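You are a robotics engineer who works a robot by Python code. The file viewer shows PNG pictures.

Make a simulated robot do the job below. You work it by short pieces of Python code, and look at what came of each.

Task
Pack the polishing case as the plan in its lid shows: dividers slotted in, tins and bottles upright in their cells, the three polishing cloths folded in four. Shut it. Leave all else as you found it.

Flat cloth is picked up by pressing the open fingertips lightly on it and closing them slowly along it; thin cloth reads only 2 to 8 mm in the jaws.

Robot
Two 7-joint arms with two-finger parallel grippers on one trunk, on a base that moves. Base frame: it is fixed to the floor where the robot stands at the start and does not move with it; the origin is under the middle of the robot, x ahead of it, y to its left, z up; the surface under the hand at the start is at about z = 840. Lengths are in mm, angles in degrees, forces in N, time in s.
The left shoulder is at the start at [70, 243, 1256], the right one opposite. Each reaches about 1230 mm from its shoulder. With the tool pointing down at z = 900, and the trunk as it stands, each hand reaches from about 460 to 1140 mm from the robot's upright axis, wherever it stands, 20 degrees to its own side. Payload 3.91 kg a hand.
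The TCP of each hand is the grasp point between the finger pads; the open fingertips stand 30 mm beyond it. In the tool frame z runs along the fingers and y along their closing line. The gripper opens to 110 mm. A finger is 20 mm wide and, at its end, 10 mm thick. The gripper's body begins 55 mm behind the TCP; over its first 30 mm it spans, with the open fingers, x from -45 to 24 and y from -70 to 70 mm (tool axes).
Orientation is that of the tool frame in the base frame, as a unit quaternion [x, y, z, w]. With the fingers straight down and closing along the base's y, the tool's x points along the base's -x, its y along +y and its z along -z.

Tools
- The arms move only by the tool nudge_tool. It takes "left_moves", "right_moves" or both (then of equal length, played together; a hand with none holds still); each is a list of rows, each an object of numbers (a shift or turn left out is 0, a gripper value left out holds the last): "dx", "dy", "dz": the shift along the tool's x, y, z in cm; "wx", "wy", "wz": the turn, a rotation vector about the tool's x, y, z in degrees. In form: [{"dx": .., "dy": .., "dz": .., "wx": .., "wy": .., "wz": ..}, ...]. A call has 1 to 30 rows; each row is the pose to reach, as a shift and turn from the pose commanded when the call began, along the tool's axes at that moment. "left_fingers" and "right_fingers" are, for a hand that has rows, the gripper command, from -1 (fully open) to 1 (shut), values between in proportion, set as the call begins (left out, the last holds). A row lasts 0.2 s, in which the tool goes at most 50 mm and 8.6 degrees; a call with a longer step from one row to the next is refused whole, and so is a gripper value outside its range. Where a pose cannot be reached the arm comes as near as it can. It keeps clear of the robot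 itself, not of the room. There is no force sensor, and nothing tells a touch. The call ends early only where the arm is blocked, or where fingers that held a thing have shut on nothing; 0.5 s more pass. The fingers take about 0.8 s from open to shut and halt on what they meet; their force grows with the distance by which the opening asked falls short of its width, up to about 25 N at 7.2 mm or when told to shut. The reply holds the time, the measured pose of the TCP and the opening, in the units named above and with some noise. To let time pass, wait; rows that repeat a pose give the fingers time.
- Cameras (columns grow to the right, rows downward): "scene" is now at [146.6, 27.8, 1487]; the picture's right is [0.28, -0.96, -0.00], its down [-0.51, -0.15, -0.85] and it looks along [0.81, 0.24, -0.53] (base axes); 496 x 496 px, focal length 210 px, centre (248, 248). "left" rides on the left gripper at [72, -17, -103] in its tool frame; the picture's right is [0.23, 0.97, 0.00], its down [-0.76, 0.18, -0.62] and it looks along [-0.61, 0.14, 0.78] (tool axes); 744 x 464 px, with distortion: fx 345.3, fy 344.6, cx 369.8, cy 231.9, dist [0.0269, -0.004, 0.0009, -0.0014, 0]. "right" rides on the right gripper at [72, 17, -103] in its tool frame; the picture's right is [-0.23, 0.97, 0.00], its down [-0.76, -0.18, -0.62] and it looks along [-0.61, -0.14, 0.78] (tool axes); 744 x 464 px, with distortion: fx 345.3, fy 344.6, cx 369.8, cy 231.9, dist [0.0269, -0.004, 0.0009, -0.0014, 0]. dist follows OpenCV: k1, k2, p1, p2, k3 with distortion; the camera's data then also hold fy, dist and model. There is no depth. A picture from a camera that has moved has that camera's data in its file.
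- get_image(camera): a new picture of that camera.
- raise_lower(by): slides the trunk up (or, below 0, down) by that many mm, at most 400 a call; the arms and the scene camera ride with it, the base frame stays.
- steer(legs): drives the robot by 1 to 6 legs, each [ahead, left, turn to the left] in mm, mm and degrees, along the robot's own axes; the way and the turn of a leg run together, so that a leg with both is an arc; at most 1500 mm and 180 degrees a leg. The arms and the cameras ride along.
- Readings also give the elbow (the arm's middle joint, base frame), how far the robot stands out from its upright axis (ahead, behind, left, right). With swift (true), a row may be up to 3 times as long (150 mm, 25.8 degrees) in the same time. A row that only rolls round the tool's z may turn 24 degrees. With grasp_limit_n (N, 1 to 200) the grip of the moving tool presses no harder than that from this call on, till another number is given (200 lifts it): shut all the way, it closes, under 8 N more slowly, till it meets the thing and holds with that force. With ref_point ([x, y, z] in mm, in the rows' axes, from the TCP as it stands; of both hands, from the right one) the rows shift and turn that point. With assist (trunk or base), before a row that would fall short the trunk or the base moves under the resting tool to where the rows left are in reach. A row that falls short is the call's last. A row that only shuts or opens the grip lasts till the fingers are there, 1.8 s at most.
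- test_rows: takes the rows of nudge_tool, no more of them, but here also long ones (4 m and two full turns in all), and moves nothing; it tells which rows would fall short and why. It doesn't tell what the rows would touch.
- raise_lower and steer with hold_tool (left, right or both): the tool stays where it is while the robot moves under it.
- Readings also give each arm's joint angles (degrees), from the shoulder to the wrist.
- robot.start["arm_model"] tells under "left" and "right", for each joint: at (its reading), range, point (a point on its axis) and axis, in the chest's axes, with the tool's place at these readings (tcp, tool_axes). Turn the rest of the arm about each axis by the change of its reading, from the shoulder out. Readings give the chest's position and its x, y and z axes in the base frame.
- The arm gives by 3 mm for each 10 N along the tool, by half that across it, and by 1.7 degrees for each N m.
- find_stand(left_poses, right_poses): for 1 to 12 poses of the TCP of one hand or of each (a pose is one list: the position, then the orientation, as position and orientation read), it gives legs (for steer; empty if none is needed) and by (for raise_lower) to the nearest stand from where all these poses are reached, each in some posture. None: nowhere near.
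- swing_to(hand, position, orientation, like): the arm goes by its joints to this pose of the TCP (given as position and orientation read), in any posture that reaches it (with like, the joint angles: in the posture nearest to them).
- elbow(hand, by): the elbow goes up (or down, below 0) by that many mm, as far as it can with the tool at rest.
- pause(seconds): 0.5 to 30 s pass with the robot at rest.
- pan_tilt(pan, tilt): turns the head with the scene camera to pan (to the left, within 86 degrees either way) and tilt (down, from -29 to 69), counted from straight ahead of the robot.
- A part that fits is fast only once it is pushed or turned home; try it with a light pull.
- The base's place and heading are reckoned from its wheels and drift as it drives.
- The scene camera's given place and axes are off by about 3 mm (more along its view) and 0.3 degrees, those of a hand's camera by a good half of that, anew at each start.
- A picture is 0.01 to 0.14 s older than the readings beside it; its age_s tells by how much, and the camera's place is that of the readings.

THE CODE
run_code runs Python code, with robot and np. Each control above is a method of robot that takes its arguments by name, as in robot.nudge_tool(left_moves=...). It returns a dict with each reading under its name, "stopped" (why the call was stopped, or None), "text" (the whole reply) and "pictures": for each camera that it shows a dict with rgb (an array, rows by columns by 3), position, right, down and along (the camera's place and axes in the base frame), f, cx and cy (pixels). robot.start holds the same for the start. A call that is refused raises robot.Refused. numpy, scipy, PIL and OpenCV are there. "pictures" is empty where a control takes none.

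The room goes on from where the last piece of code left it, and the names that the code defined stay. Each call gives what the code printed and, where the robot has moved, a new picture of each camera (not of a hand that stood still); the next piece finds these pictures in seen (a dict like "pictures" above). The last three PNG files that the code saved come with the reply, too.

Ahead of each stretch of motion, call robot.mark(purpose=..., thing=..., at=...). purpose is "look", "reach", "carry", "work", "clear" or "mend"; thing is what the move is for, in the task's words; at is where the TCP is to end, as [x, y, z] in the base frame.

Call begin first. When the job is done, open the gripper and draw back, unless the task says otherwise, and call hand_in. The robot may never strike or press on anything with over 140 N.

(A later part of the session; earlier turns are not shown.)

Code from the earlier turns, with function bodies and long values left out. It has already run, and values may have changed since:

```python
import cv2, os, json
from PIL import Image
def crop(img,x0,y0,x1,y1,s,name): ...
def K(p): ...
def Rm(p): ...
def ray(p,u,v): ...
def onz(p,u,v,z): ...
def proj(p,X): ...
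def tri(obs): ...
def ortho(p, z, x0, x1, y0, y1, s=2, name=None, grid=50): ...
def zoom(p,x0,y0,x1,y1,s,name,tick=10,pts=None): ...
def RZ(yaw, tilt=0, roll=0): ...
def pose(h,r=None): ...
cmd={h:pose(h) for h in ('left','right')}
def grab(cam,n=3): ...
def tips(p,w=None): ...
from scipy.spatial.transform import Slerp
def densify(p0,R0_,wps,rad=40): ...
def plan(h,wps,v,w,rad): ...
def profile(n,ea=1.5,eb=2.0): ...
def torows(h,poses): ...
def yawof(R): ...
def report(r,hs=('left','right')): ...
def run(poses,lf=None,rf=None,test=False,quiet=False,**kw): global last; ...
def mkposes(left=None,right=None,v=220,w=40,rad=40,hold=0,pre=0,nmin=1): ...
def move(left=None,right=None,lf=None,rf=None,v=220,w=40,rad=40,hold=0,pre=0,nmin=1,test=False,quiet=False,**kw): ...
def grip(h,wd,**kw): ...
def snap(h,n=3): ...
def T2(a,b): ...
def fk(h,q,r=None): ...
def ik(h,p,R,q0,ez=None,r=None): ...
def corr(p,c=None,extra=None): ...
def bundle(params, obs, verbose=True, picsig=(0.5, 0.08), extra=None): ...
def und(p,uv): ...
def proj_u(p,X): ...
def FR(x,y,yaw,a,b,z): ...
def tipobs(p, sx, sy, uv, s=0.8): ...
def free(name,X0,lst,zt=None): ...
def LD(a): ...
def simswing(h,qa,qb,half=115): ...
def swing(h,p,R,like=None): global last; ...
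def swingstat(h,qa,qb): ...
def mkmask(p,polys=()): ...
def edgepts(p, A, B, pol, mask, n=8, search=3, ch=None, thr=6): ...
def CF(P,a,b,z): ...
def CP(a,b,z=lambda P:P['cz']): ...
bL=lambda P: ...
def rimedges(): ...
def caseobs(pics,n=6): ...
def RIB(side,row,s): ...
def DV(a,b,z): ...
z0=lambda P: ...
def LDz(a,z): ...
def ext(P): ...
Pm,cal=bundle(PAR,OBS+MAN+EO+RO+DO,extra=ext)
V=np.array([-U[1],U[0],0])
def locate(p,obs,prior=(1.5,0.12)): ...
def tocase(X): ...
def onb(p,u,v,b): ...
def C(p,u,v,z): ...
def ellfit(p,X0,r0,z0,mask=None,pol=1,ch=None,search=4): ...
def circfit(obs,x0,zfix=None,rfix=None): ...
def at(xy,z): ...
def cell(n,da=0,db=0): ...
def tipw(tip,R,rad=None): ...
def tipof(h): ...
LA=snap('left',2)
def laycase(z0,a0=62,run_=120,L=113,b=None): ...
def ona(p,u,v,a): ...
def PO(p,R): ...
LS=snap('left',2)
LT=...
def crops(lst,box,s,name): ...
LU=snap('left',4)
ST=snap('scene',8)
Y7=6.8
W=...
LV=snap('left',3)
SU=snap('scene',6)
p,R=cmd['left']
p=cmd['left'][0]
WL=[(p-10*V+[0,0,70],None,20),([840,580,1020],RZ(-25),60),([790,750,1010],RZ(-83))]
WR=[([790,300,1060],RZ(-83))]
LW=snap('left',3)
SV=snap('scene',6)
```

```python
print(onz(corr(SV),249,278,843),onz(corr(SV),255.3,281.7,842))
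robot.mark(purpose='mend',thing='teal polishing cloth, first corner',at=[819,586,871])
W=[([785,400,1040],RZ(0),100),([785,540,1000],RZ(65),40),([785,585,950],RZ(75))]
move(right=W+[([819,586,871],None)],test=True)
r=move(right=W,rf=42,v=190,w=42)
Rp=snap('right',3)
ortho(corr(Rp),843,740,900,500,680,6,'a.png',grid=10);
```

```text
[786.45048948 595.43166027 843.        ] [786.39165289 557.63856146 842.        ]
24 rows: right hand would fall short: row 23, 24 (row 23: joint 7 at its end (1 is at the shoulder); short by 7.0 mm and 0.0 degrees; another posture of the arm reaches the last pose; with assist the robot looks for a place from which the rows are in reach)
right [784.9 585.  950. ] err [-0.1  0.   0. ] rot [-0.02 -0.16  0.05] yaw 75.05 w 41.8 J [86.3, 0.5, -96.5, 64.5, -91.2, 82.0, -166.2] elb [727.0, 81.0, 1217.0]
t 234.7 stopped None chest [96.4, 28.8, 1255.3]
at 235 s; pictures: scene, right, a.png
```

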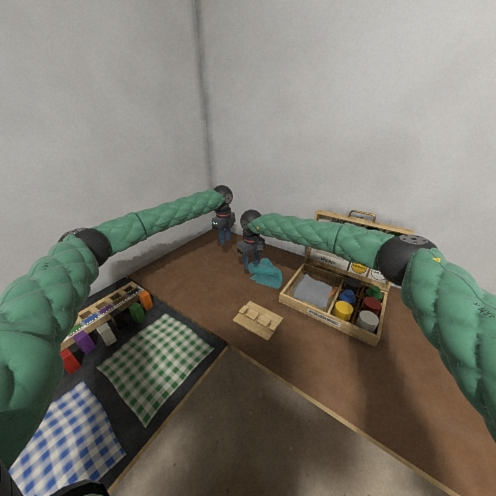

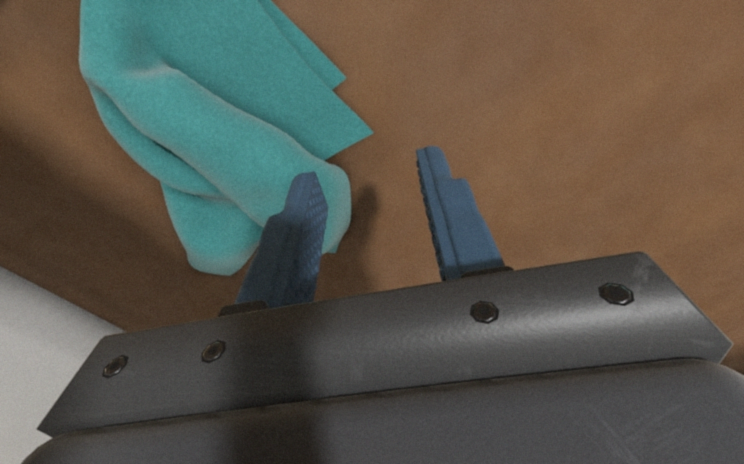

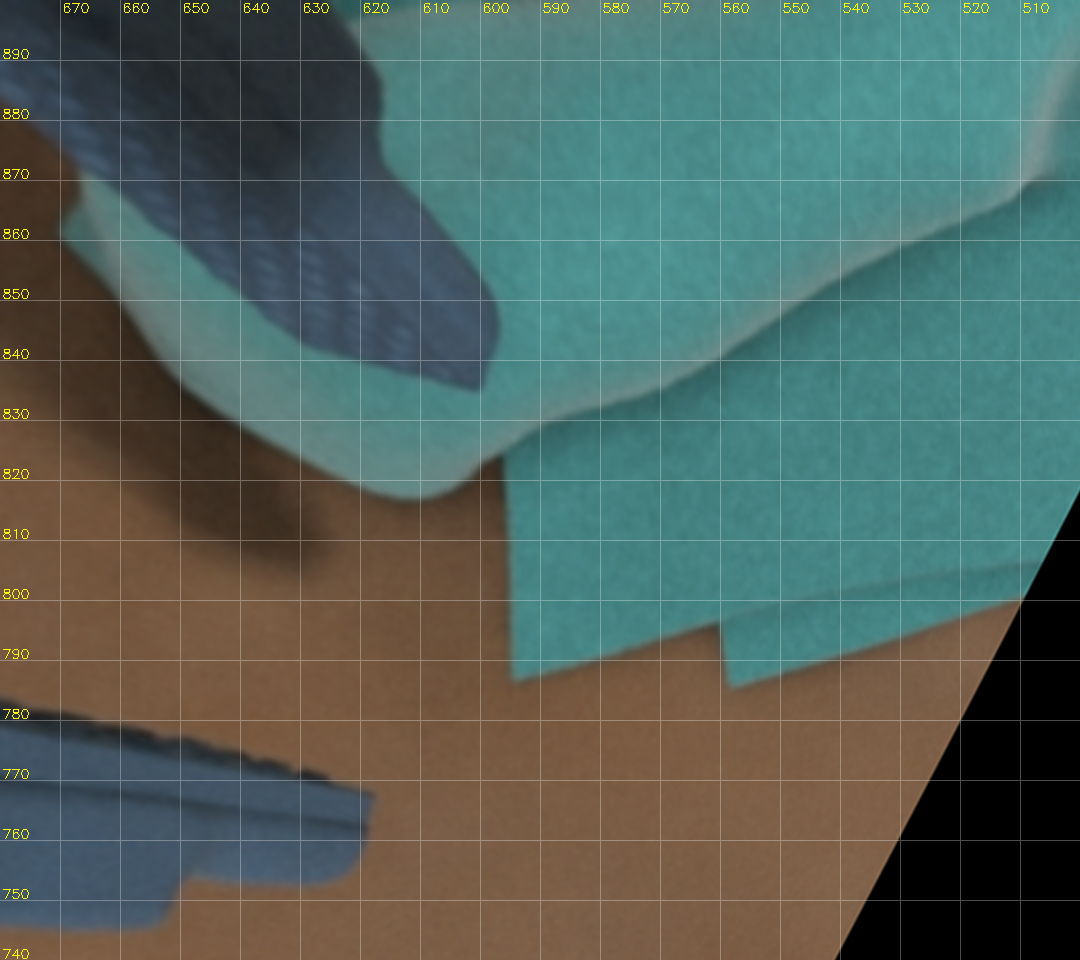

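```python
e_=np.array([np.cos(np.radians(-23)),np.sin(np.radians(-23)),0]);M=np.array([818.5,583,0])
W=[(at(M-27*e_,915),RZ(67),15),(at(M-27*e_,877),None,6),(at(M,876),None,4),(at(M,869.8),None)]
t=move(right=W,test=True,v=70)
if 'every row' in t['text']:
    r=move(right=W,v=70,rf=41)
    Rq=snap('right',3)
    ortho(corr(Rq),843,740,900,500,680,6,'a.png',grid=10);
```

```text
9 rows: every row is in reach
right [818.2 583.6 872.9] err [-0.3  0.6  3.1] rot [ 0.13 -0.19  0.16] yaw 67.16 w 41.4 J [81.8, -1.1, -98.3, 56.6, -93.1, 78.0, -163.7] elb [715.0, 93.0, 1174.0]
t 236.8 stopped None chest [95.3, 28.5, 1255.4]
at 237 s; pictures: scene, right, a.png
```

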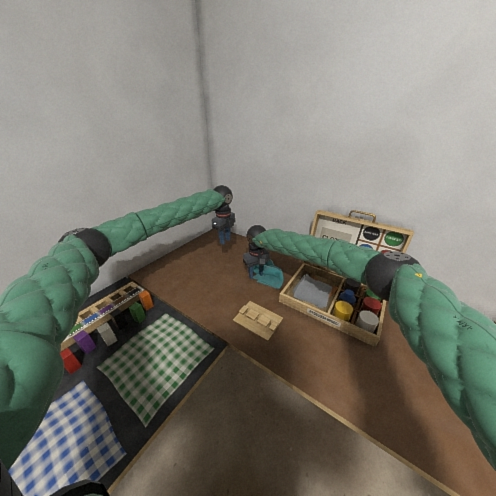

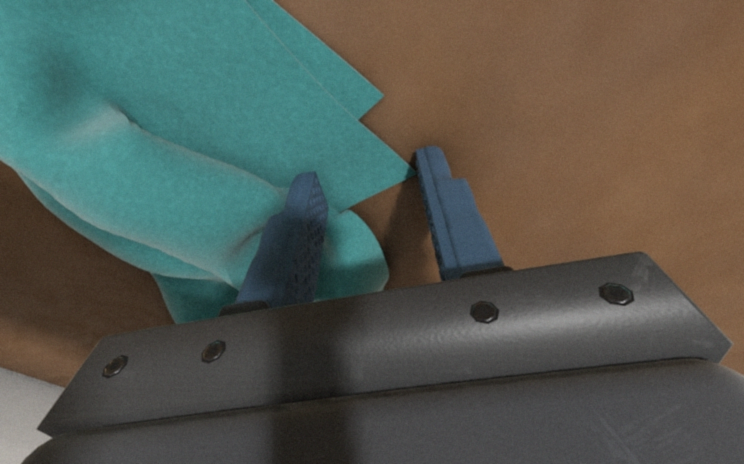

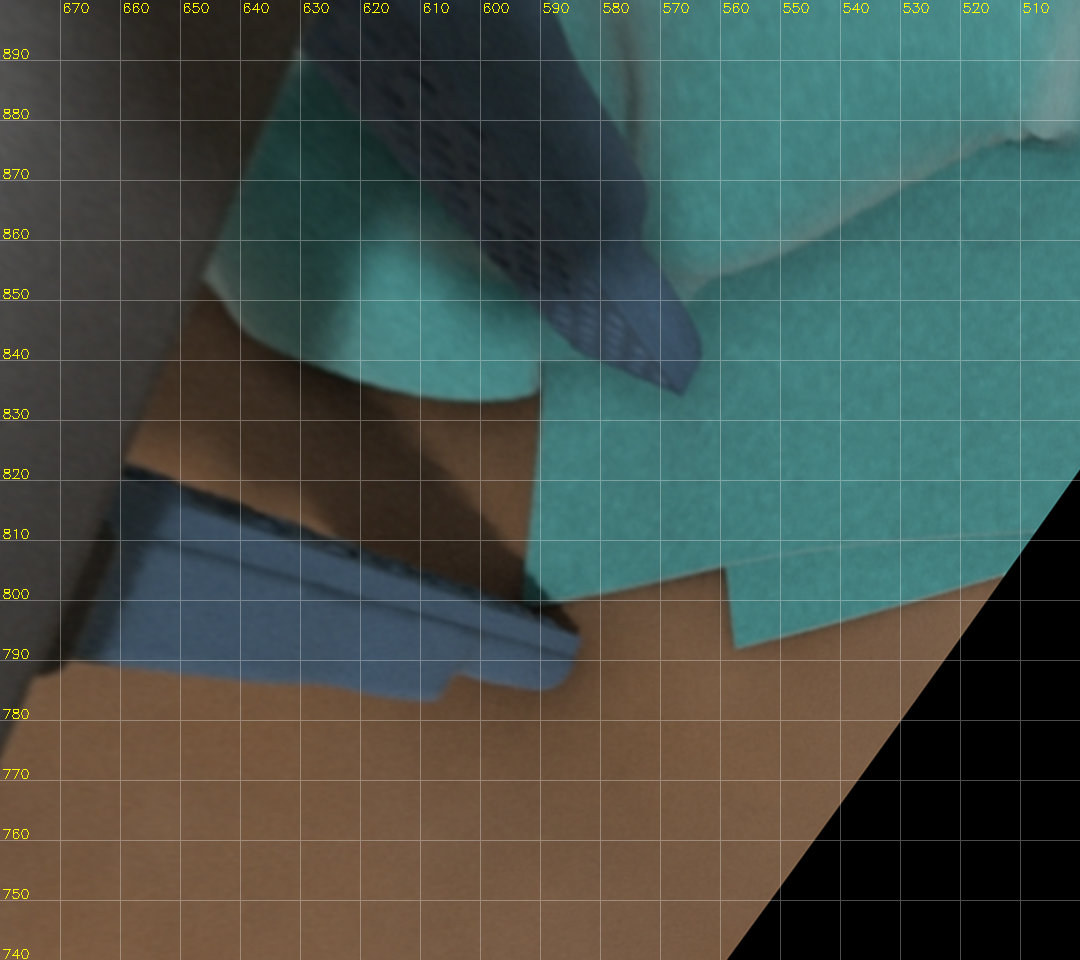

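```python
tp=at(M,839.3)
r=run({'right':[tipw(tp,RZ(67,0,-1.5)),tipw(tp,RZ(67,0,-3))]})
rows=[tipw(tp,RZ(67,0,-a)) for a in (3,3,3.2,3.5,3.8,4.2,4.7,5.3,6,6.5,7,7,7,7)]
r=run({'right':rows},rf=0,grasp_limit_n=7.5)
Rr=snap('right',3)
zoom(Rr,220,40,480,290,4,'a.png')
```

```text
right [817.1 584.4 872.1] err [0.  0.8 2.8] rot [0.11 0.   0.16] yaw 67.16 w 38.9 J [82.4, -1.7, -99.7, 57.2, -94.8, 78.2, -162.1] elb [713.0, 97.0, 1178.0]
t 237.8 stopped None chest [95.7, 28.6, 1255.2]
right [815.9 585.3 872. ] err [0.8 0.9 2.9] rot [ 0.18 -0.08 -0.21] yaw 66.76 w 9.7 J [83.2, -2.4, -101.5, 57.9, -97.1, 78.6, -159.6] elb [710.0, 103.0, 1185.0]
t 243.1 stopped None chest [95.6, 28.7, 1255.3]
at 243 s; pictures: scene, right, a.png
```

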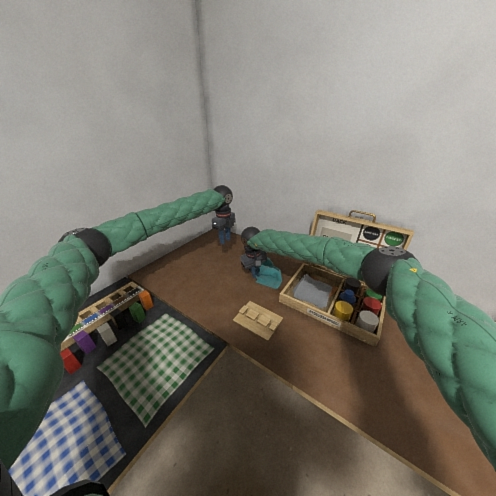

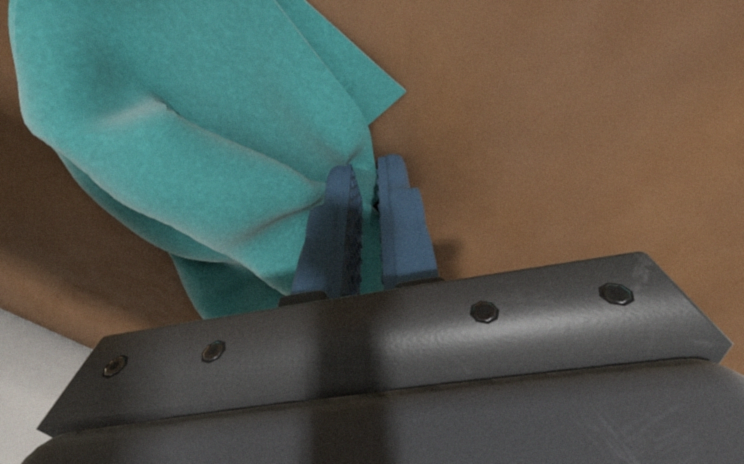

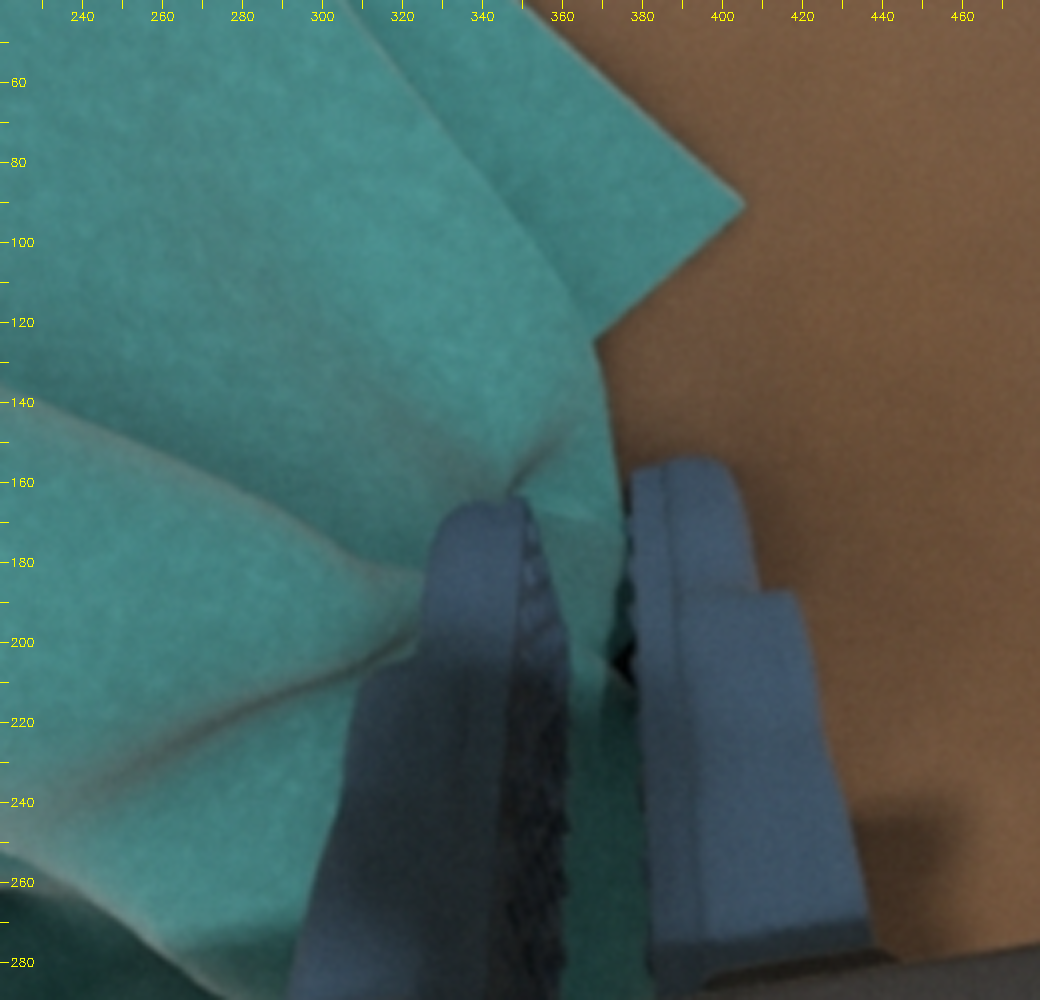

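```python
W=[tipw(at(M,870),RZ(66,0,-3),20),tipw(at(M,935)+[-5,-20,0],RZ(45))]
r=move(right=W,rf=0,grasp_limit_n=12,v=70,pre=1)
Rs=snap('right',3);SW=snap('scene',6);LX=snap('left',2)
zoom(SW,225,235,305,305,12,'a.png',tick=5)
zoom(LX,280,150,520,310,4,'b.png')
```

```text
right [813.4 562.8 965.3] err [-0.1 -0.2  0.3] rot [ 0.04 -0.11  0.18] yaw 45.18 w 2.5 J [87.1, 3.1, -95.7, 65.1, -90.8, 82.8, -138.3] elb [738.0, 60.0, 1225.0]
t 246.2 stopped None chest [96.5, 28.7, 1255.2]
at 246 s; pictures: scene, right, a.png, b.png
```

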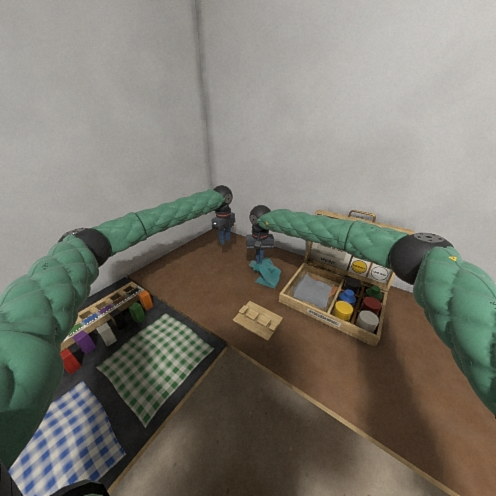

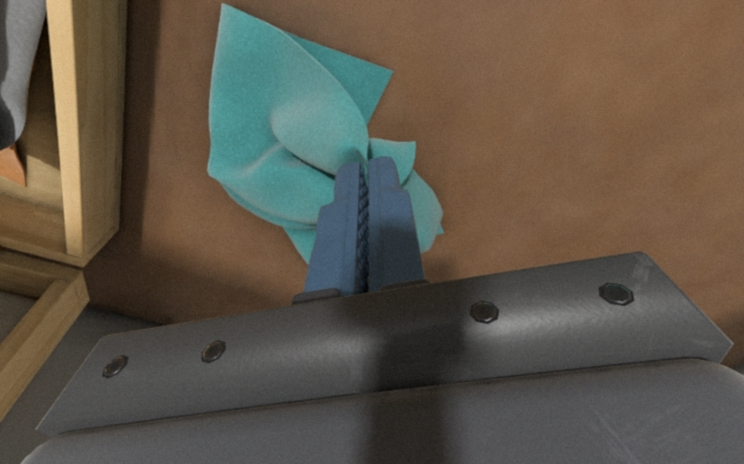

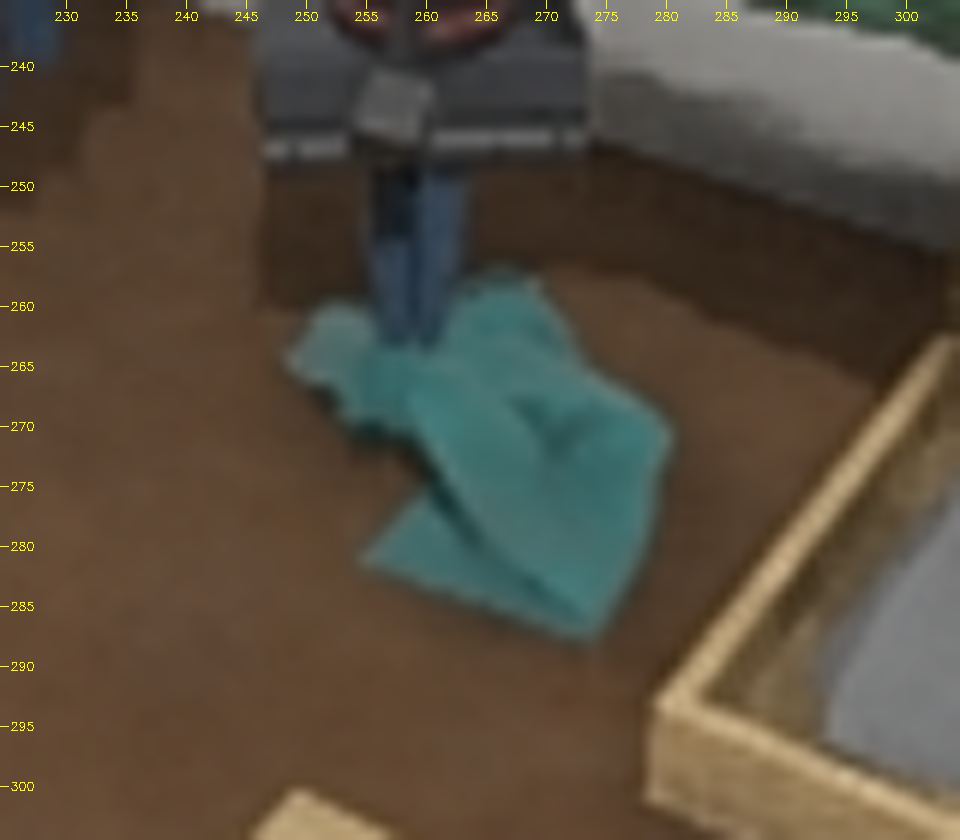

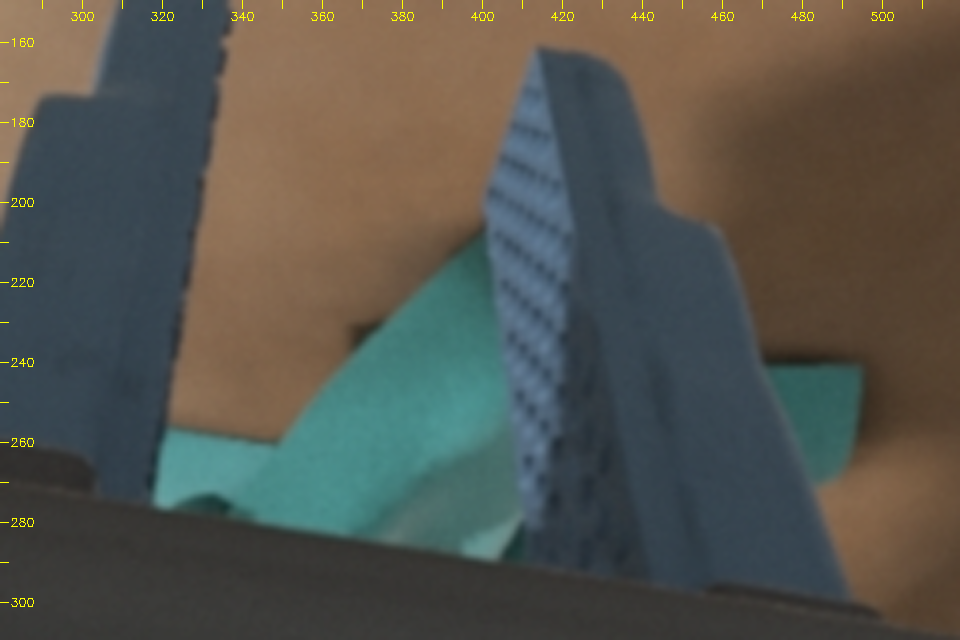

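```python
robot.mark(purpose='mend',thing='teal polishing cloth, second corner',at=[819,552,871])
WR=[tipw([785,490,950],RZ(15),50),tipw([730,405,925],RZ(-20))]
WL=[([805,640,990],RZ(-76),50),([812,575,950],RZ(-73))]
move(left=WL+[([819,552,870],None)],right=WR,test=True)
r=move(left=WL,right=WR,lf=44,v=110,w=35)
LY=snap('left',3);SX=snap('scene',5);Rt_=snap('right',2)
zoom(SX,215,235,315,315,10,'b.png',tick=5)
ortho(corr(LY),842,720,920,440,680,5,'a.png',grid=10);
```

```text
10 rows: every row is in reach
left [812.  575.  949.6] err [ 0.   0.  -0.4] rot [ 0.16  0.02 -0.17] yaw -73.17 w 44.3 J [74.2, 36.8, -76.9, 84.9, 76.5, -91.9, -51.3] elb [324.0, 719.0, 1140.0]
right [730.  404.7 955. ] err [ 0.  -0.3  0. ] rot [ 0.13  0.09 -0.04] yaw -20.04 w 2.2 J [87.8, 20.1, -98.1, 97.0, -93.7, 81.1, -58.0] elb [785.0, -93.0, 1230.0]
t 248.8 stopped None chest [97.0, 26.1, 1254.7]
at 249 s; pictures: scene, right, left, b.png, a.png
```

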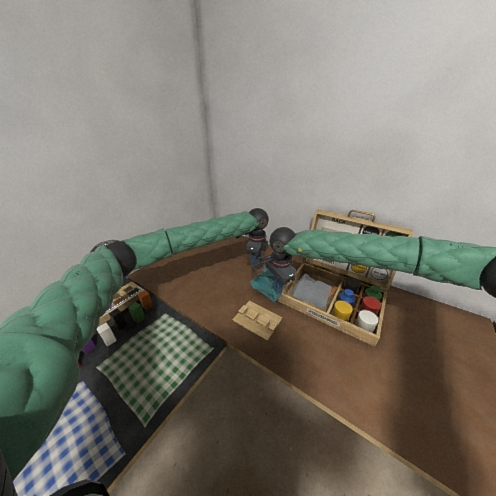

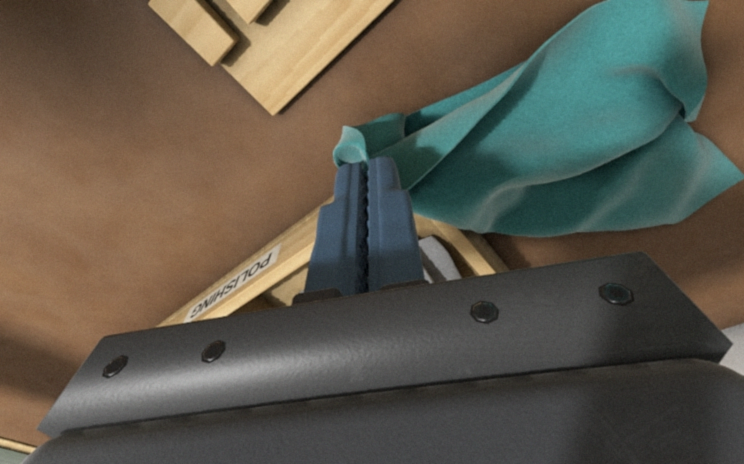

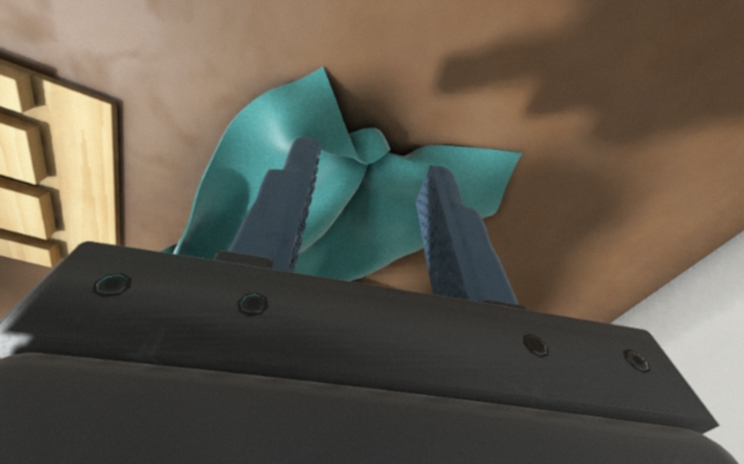

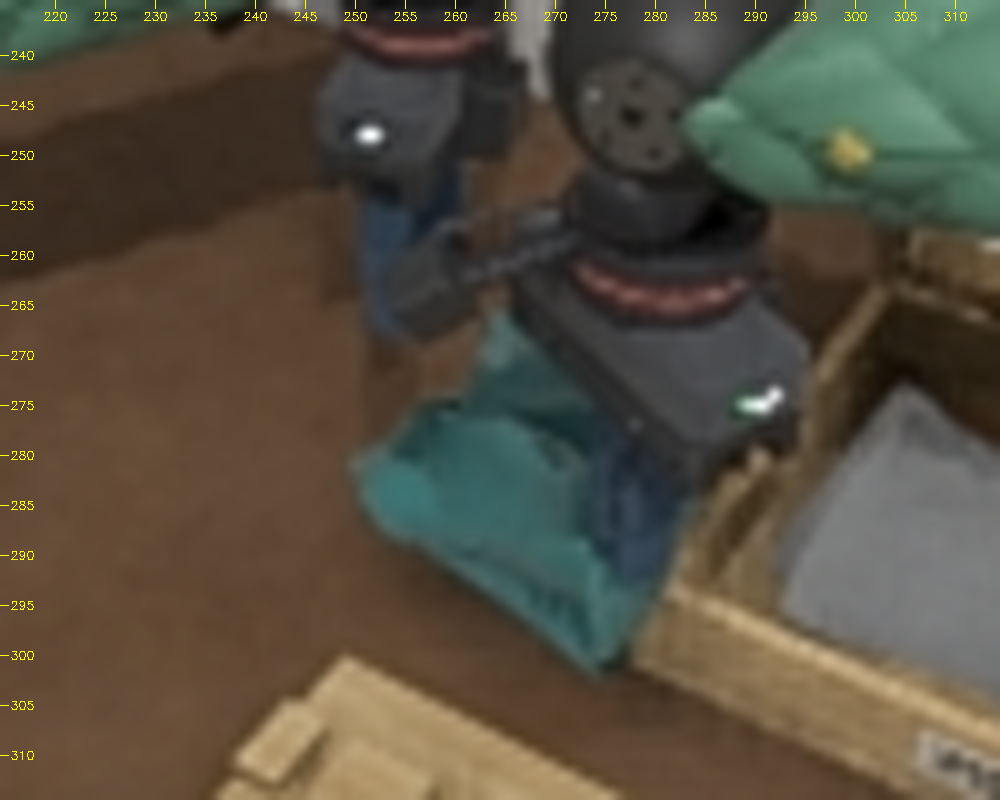

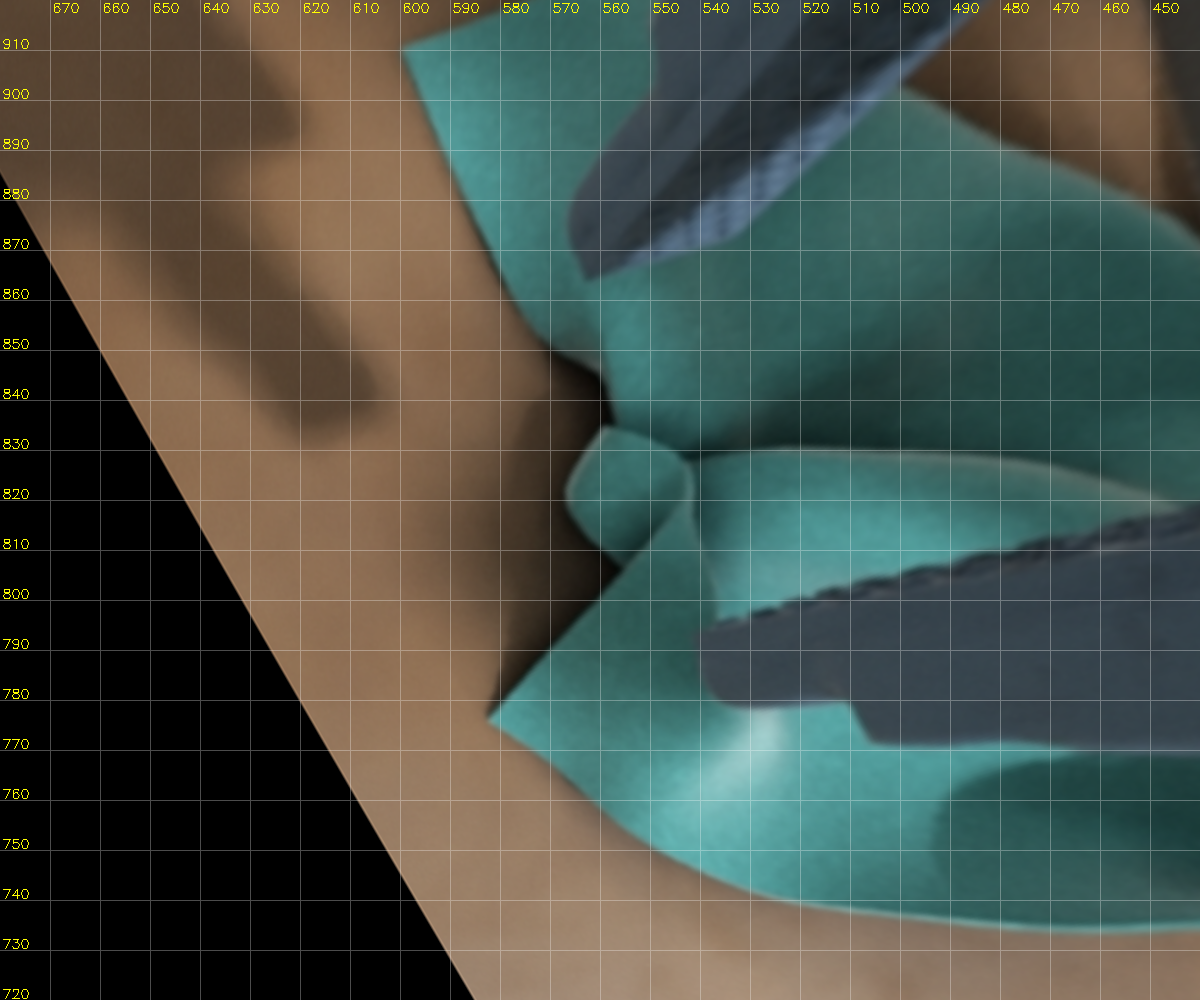

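```python
LY=snap('left',4);Rt_=snap('right',4)
def enh(p):
    q=dict(p);g=p['rgb'].astype(np.float32);b=cv2.GaussianBlur(g,(0,0),6);q['rgb']=np.clip((g+1.2*(g-b))*1.15,0,255).astype(np.uint8);return q
zoom(enh(LY),160,50,540,290,3.6,'a.png');zoom(enh(Rt_),320,0,744,250,3.3,'b.png')
print(tri([(corr(LY),323,67),(corr(Rt_),708,2)]),tri([(corr(LY),323,67),(corr(SX),249.5,281)]))
print('knot',tri([(corr(LY),366,163),(corr(Rt_),683,110)]))
print('B',tri([(corr(LY),522,152),(corr(Rt_),745,177)]))
```

```text
(array([776.6, 582.3, 842.4]), [array([0.2, 0.4]), array([ 0.2, -0.5])]) (array([775.7, 582.1, 838.8]), [array([-0.7, -1.8]), array([ 0.2, -0. ])])
knot (array([818.6, 554.6, 864.9]), [array([-2. , -3.5]), array([-0.7,  4.5])])
B (array([910.9, 600.1, 841.7]), [array([0.1, 0.2]), array([ 0. , -0.2])])
at 249 s; pictures: a.png, b.png
```

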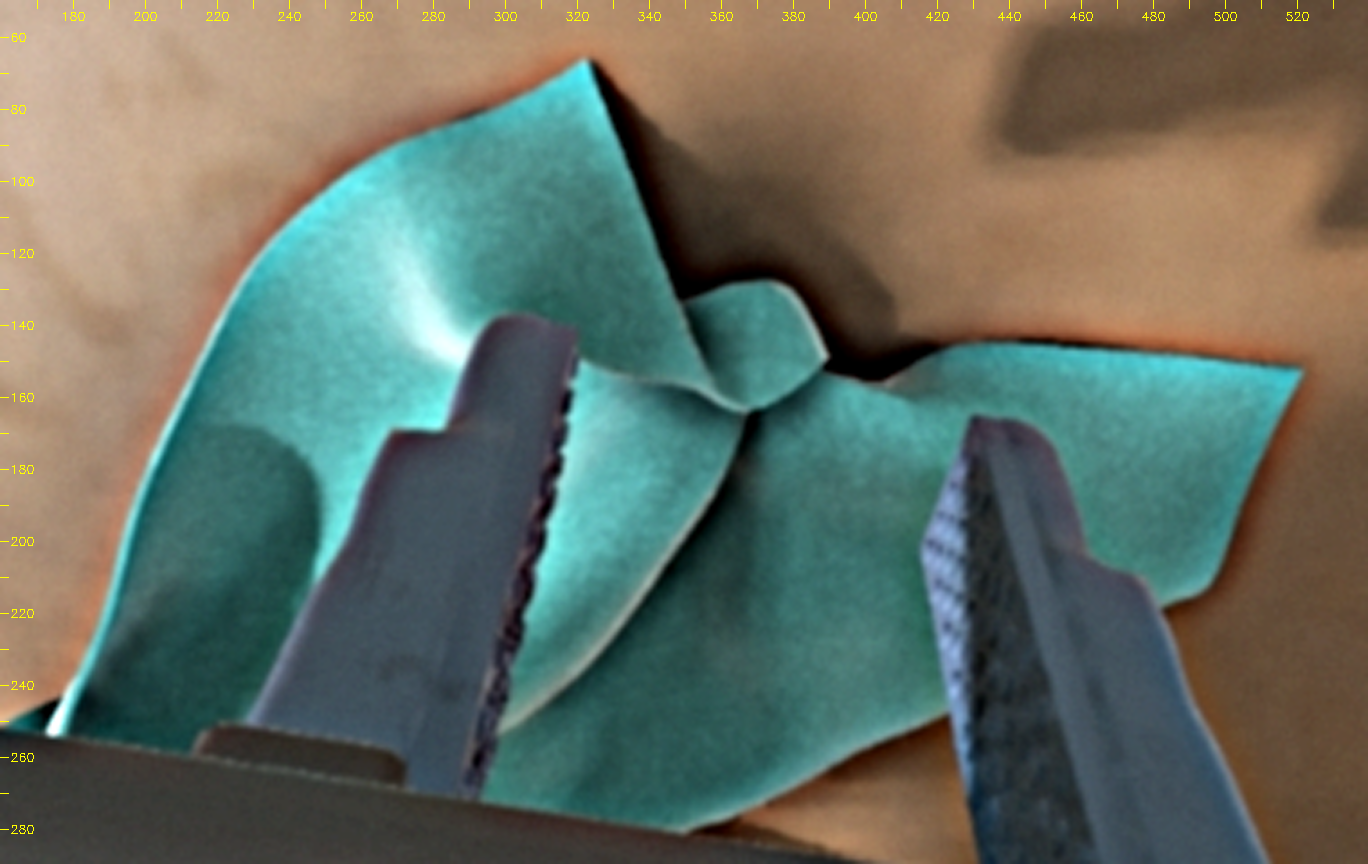

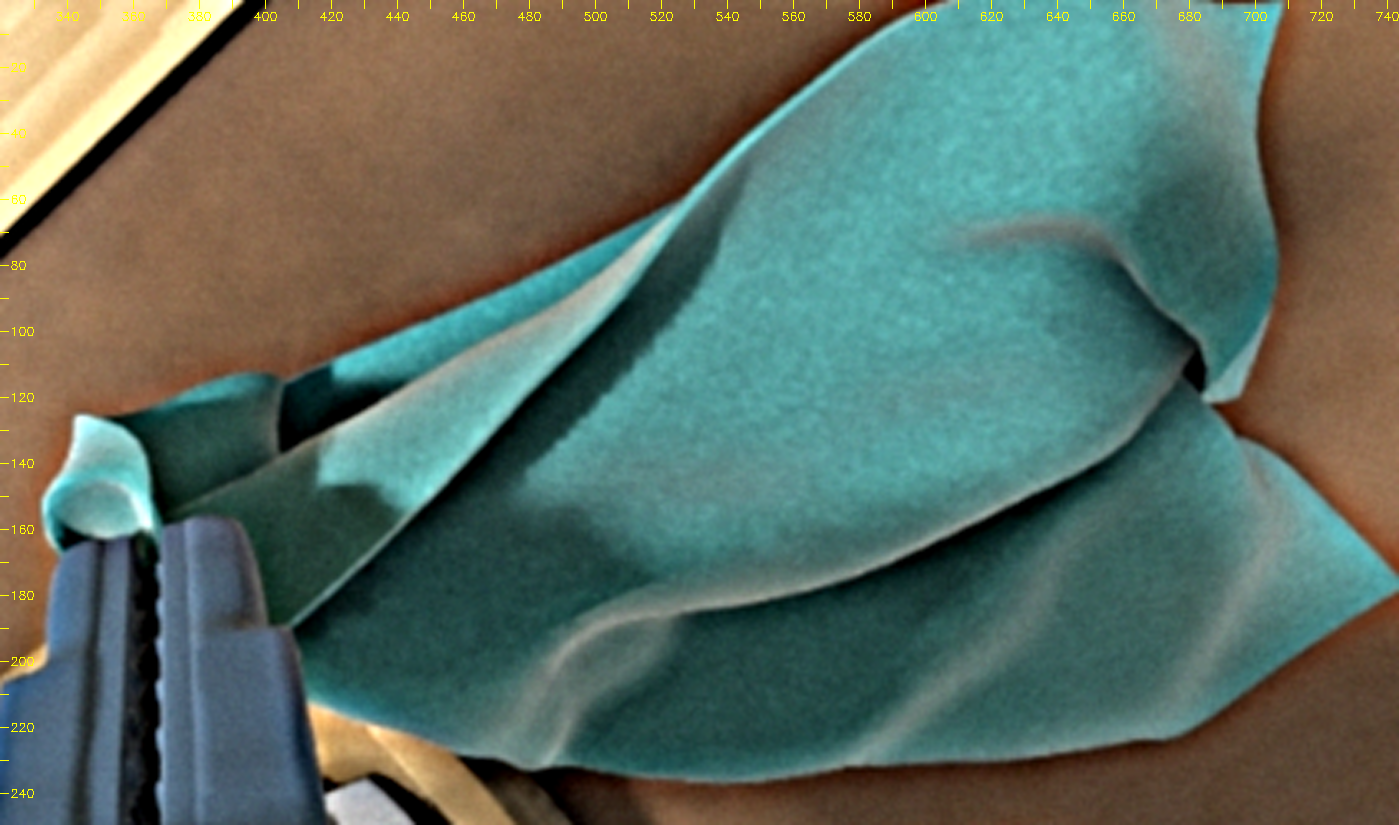

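```python
qR=corr(Rt_);qL=corr(LY)
for uv in ((407,112),(460,90),(523,61)): print(onz(qR,*uv,842).round())
def epi(pa,uv,pb,curve):
    curve=np.array(curve,float);ts=np.linspace(0,len(curve)-1,200);pts=np.stack([np.interp(ts,np.arange(len(curve)),curve[:,k]) for k in (0,1)],1)
    res=[tri([(pa,*uv),(pb,*c)]) for c in pts];i=np.argmin([np.abs(e[1]).sum() for e in res]);return res[i][0],pts[i].round(),np.abs(res[i][1]).sum().round(1)
for uv in ((331,88),(340,110),(349,134),(357,156)): print('far edge',epi(qL,uv,qR,[(708,2),(701,25),(701,45),(707,75),(703,97),(686,116)]))
for uv in ((214,147),(198,190),(187,230)): print('near edge',epi(qL,uv,qR,[(604,0),(560,33),(525,64),(490,110),(440,160)]))
qS=corr(SX)
for uv in ((300,79),(270,91),(245,108),(227,128)): print('near edge S',epi(qL,uv,qS,[(249.5,281),(251,285),(254,288),(258,289.3),(265,291),(272,292)]))
```

```text
[741. 425. 842.]
[747. 458. 842.]
[752. 495. 842.]
far edge (array([784.9, 575.9, 847.1]), array([701.,  27.]), np.float64(0.1))
far edge (array([794.1, 570.5, 856.2]), array([703.,  53.]), np.float64(0.2))
far edge (array([803.3, 564.8, 866.9]), array([706.,  80.]), np.float64(0.0))
far edge (array([812.7, 557. , 870.6]), array([695., 106.]), np.float64(0.0))
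near edge (array([740. , 517.1, 863.3]), array([577.,  20.]), np.float64(0.1))
near edge (array([740.6, 491. , 873.3]), array([531.,  59.]), np.float64(0.1))
near edge (array([744. , 469.9, 886.6]), array([499.,  98.]), np.float64(0.3))
near edge S (array([767.3, 565.3, 827.8]), array([251., 285.]), np.float64(0.1))
near edge S (array([755.2, 554.9, 841.9]), array([251., 285.]), np.float64(0.1))
near edge S (array([746.7, 541.5, 849.3]), array([253., 287.]), np.float64(0.1))
near edge S (array([741.5, 526.3, 852.7]), array([254., 288.]), np.float64(0.1))
at 249 s; pictures: none, as the robot has not moved
```

```python
MA=np.array([779.5,555.5,0])
robot.mark(purpose='mend',thing='teal polishing cloth, second corner',at=list(at(MA,871)))
r=move(left=[(at(MA,915),RZ(-83),15),(at(MA,870.0),None)],lf=42,v=70)
LZ=snap('left',2)
zoom(LZ,200,0,560,280,3,'a.png')
```

```text
left [779.8 555.8 875.2] err [0.3 0.3 5.2] rot [-0.05 -0.57 -0.03] yaw -83.03 w 41.0 J [69.8, 38.5, -79.6, 88.7, 73.8, -86.5, -58.5] elb [301.0, 724.0, 1108.0]
t 250.9 stopped None chest [95.1, 25.3, 1255.1]
at 251 s; pictures: scene, left, a.png
```

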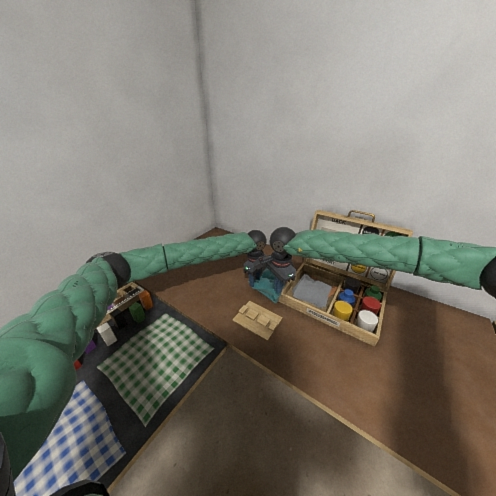

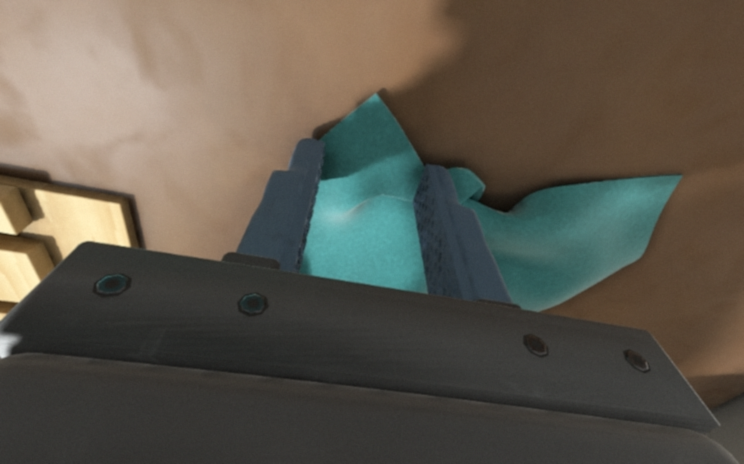

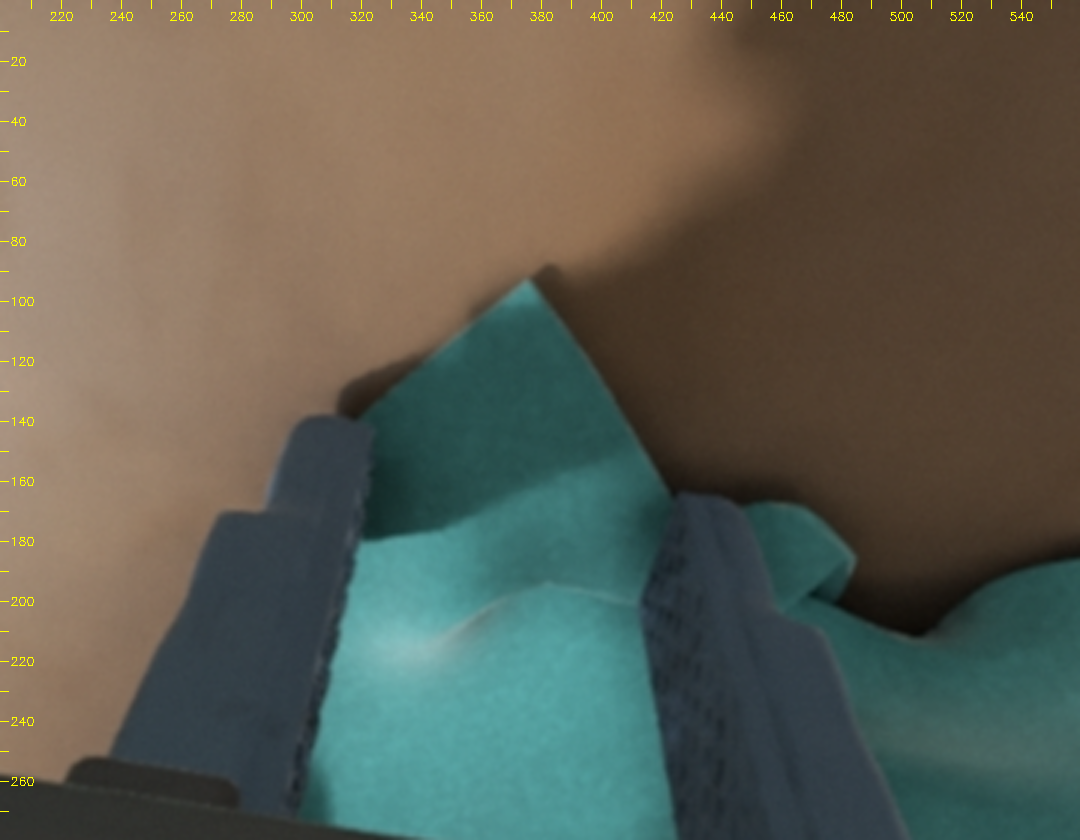

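```python
tp=at(MA,841.3)
r=run({'left':[tipw(tp+[0,0,0.7],RZ(-83,0,2.5)),tipw(tp,RZ(-83,0,5))]})
rows=[tipw(tp,RZ(-83,0,a)) for a in (5,5,5.3,5.6,6,6.5,7,7.5,8,9,10,10,10,10)]
r=run({'left':rows},lf=0,grasp_limit_n=7.5)
La2=snap('left',2)
zoom(La2,200,0,560,280,3,'a.png')
```

```text
left [777.4 555.1 874.1] err [ 0.5 -0.1  2.9] rot [0.17 0.14 0.15] yaw -82.87 w 41.4 J [69.1, 40.0, -79.3, 91.5, 70.6, -83.2, -56.8] elb [288.0, 730.0, 1106.0]
t 251.6 stopped None chest [95.7, 25.8, 1254.7]
left [774.8 554.8 873.3] err [ 0.5 -0.1  2.5] rot [-0.04  0.16 -0.16] yaw -83.16 w 2.9 J [67.9, 41.6, -78.6, 94.2, 67.4, -79.2, -55.9] elb [272.0, 736.0, 1100.9]
t 257.2 stopped None chest [95.4, 25.5, 1254.8]
at 257 s; pictures: scene, left, a.png
```

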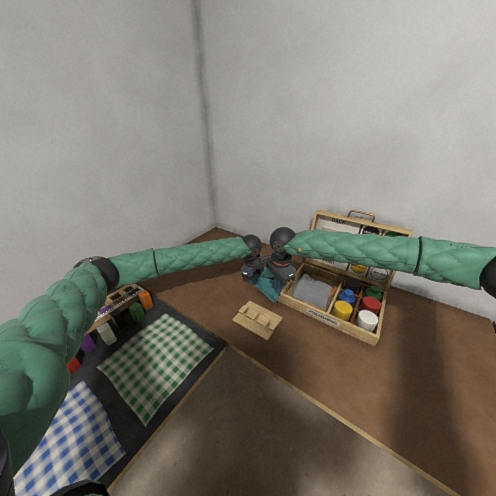

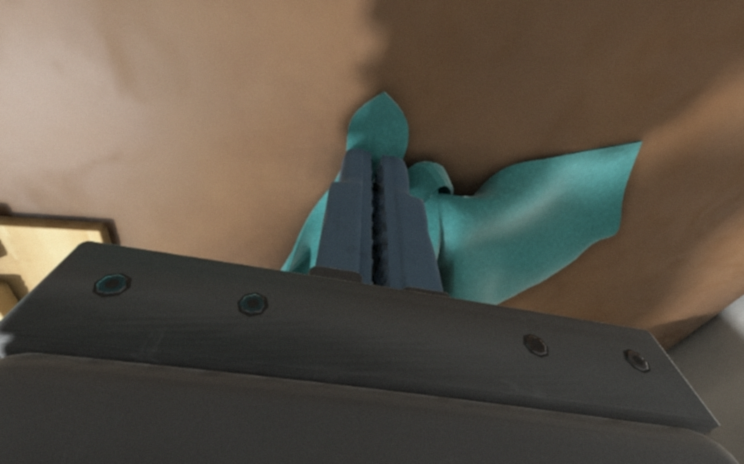

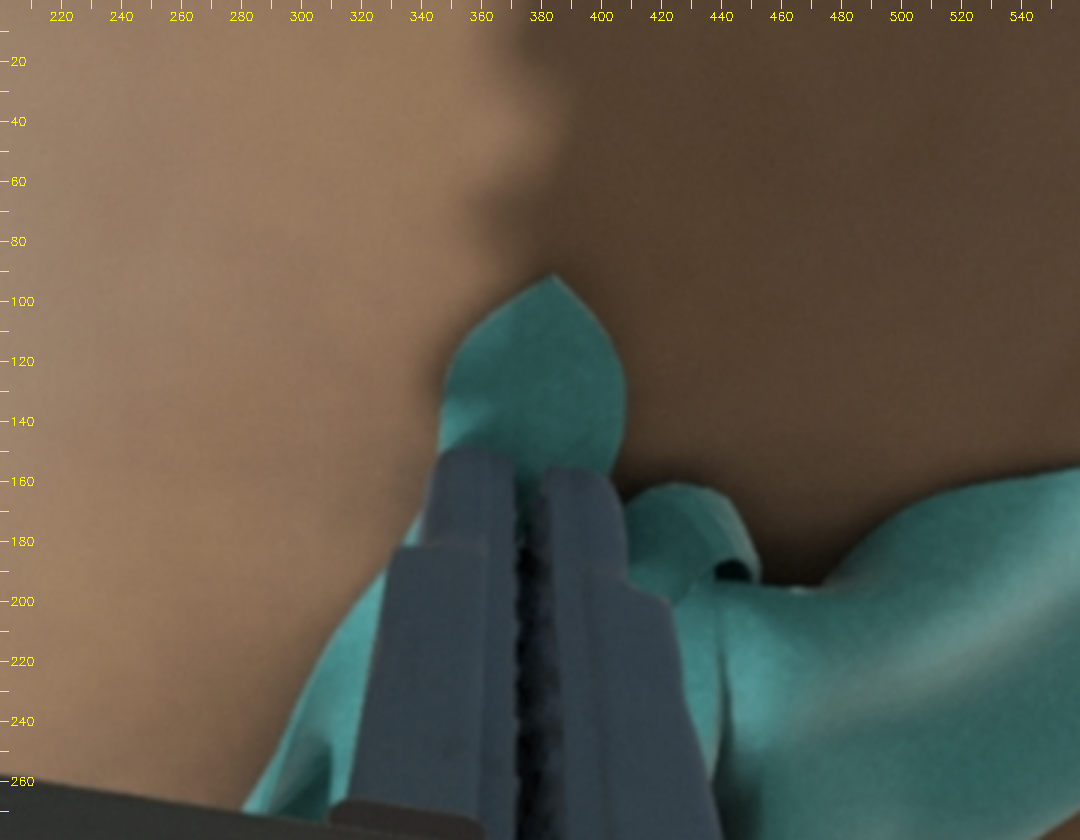

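```python
robot.mark(purpose='mend',thing='teal polishing cloth: spread it',at=[700,765,1140])
WL=[tipw([775,575,905],RZ(-83,0,3),30),tipw([742,680,1020],RZ(-82),60),tipw([700,765,1112],RZ(-82))]
WR=[tipw([732,418,950],RZ(-8),30),tipw([745,492,1030],RZ(30),60),tipw([729,558,1112],RZ(62))]
# same fraction of both paths at the same time, so that the edge is never overdrawn
def sync(WL,WR,n):
    fr=profile(n)[0];poses={}
    for h,W in (('left',WL),('right',WR)):
        Pp,Rs=densify(cmd[h][0],cmd[h][1],W,40);s=np.linspace(0,1,len(Pp))
        poses[h]=[(np.array([np.interp(f,s,Pp[:,k]) for k in range(3)]),Slerp(s,Rs)([min(f,1)])[0]) for f in fr]
    return poses
ps=sync(WL,WR,18)
print([round(np.linalg.norm(a[0]-b[0])) for a,b in zip(ps['left'],ps['right'])])
t=run(ps,test=True)
if 'every row' in t['text']:
    r=run(ps,lf=0,rf=0,grasp_limit_n=12)
    SY=snap('scene',6)
    zoom(SY,175,185,295,315,8,'a.png')
```

```text
[176, 174, 172, 171, 169, 168, 170, 173, 176, 181, 186, 190, 193, 197, 201, 205, 208, 209]
18 rows: every row is in reach
left [ 700.3  764.1 1143. ] err [ 0.3 -0.9  1. ] rot [-0.15 -0.17 -0.3 ] yaw -82.3 w 2.9 J [84.5, 52.4, -72.1, 86.4, 85.2, -102.7, -74.1] elb [202.0, 787.0, 1233.0]
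right [ 728.1  557.7 1142.9] err [-0.9 -0.3  0.9] rot [0.51 0.04 0.26] yaw 62.26 w 2.2 J [96.7, 4.7, -89.7, 76.9, -84.2, 91.3, -145.2] elb [742.0, 45.0, 1319.0]
t 261.2 stopped None chest [95.2, 28.9, 1255.2]
at 264 s; pictures: scene, right, left, a.png
```

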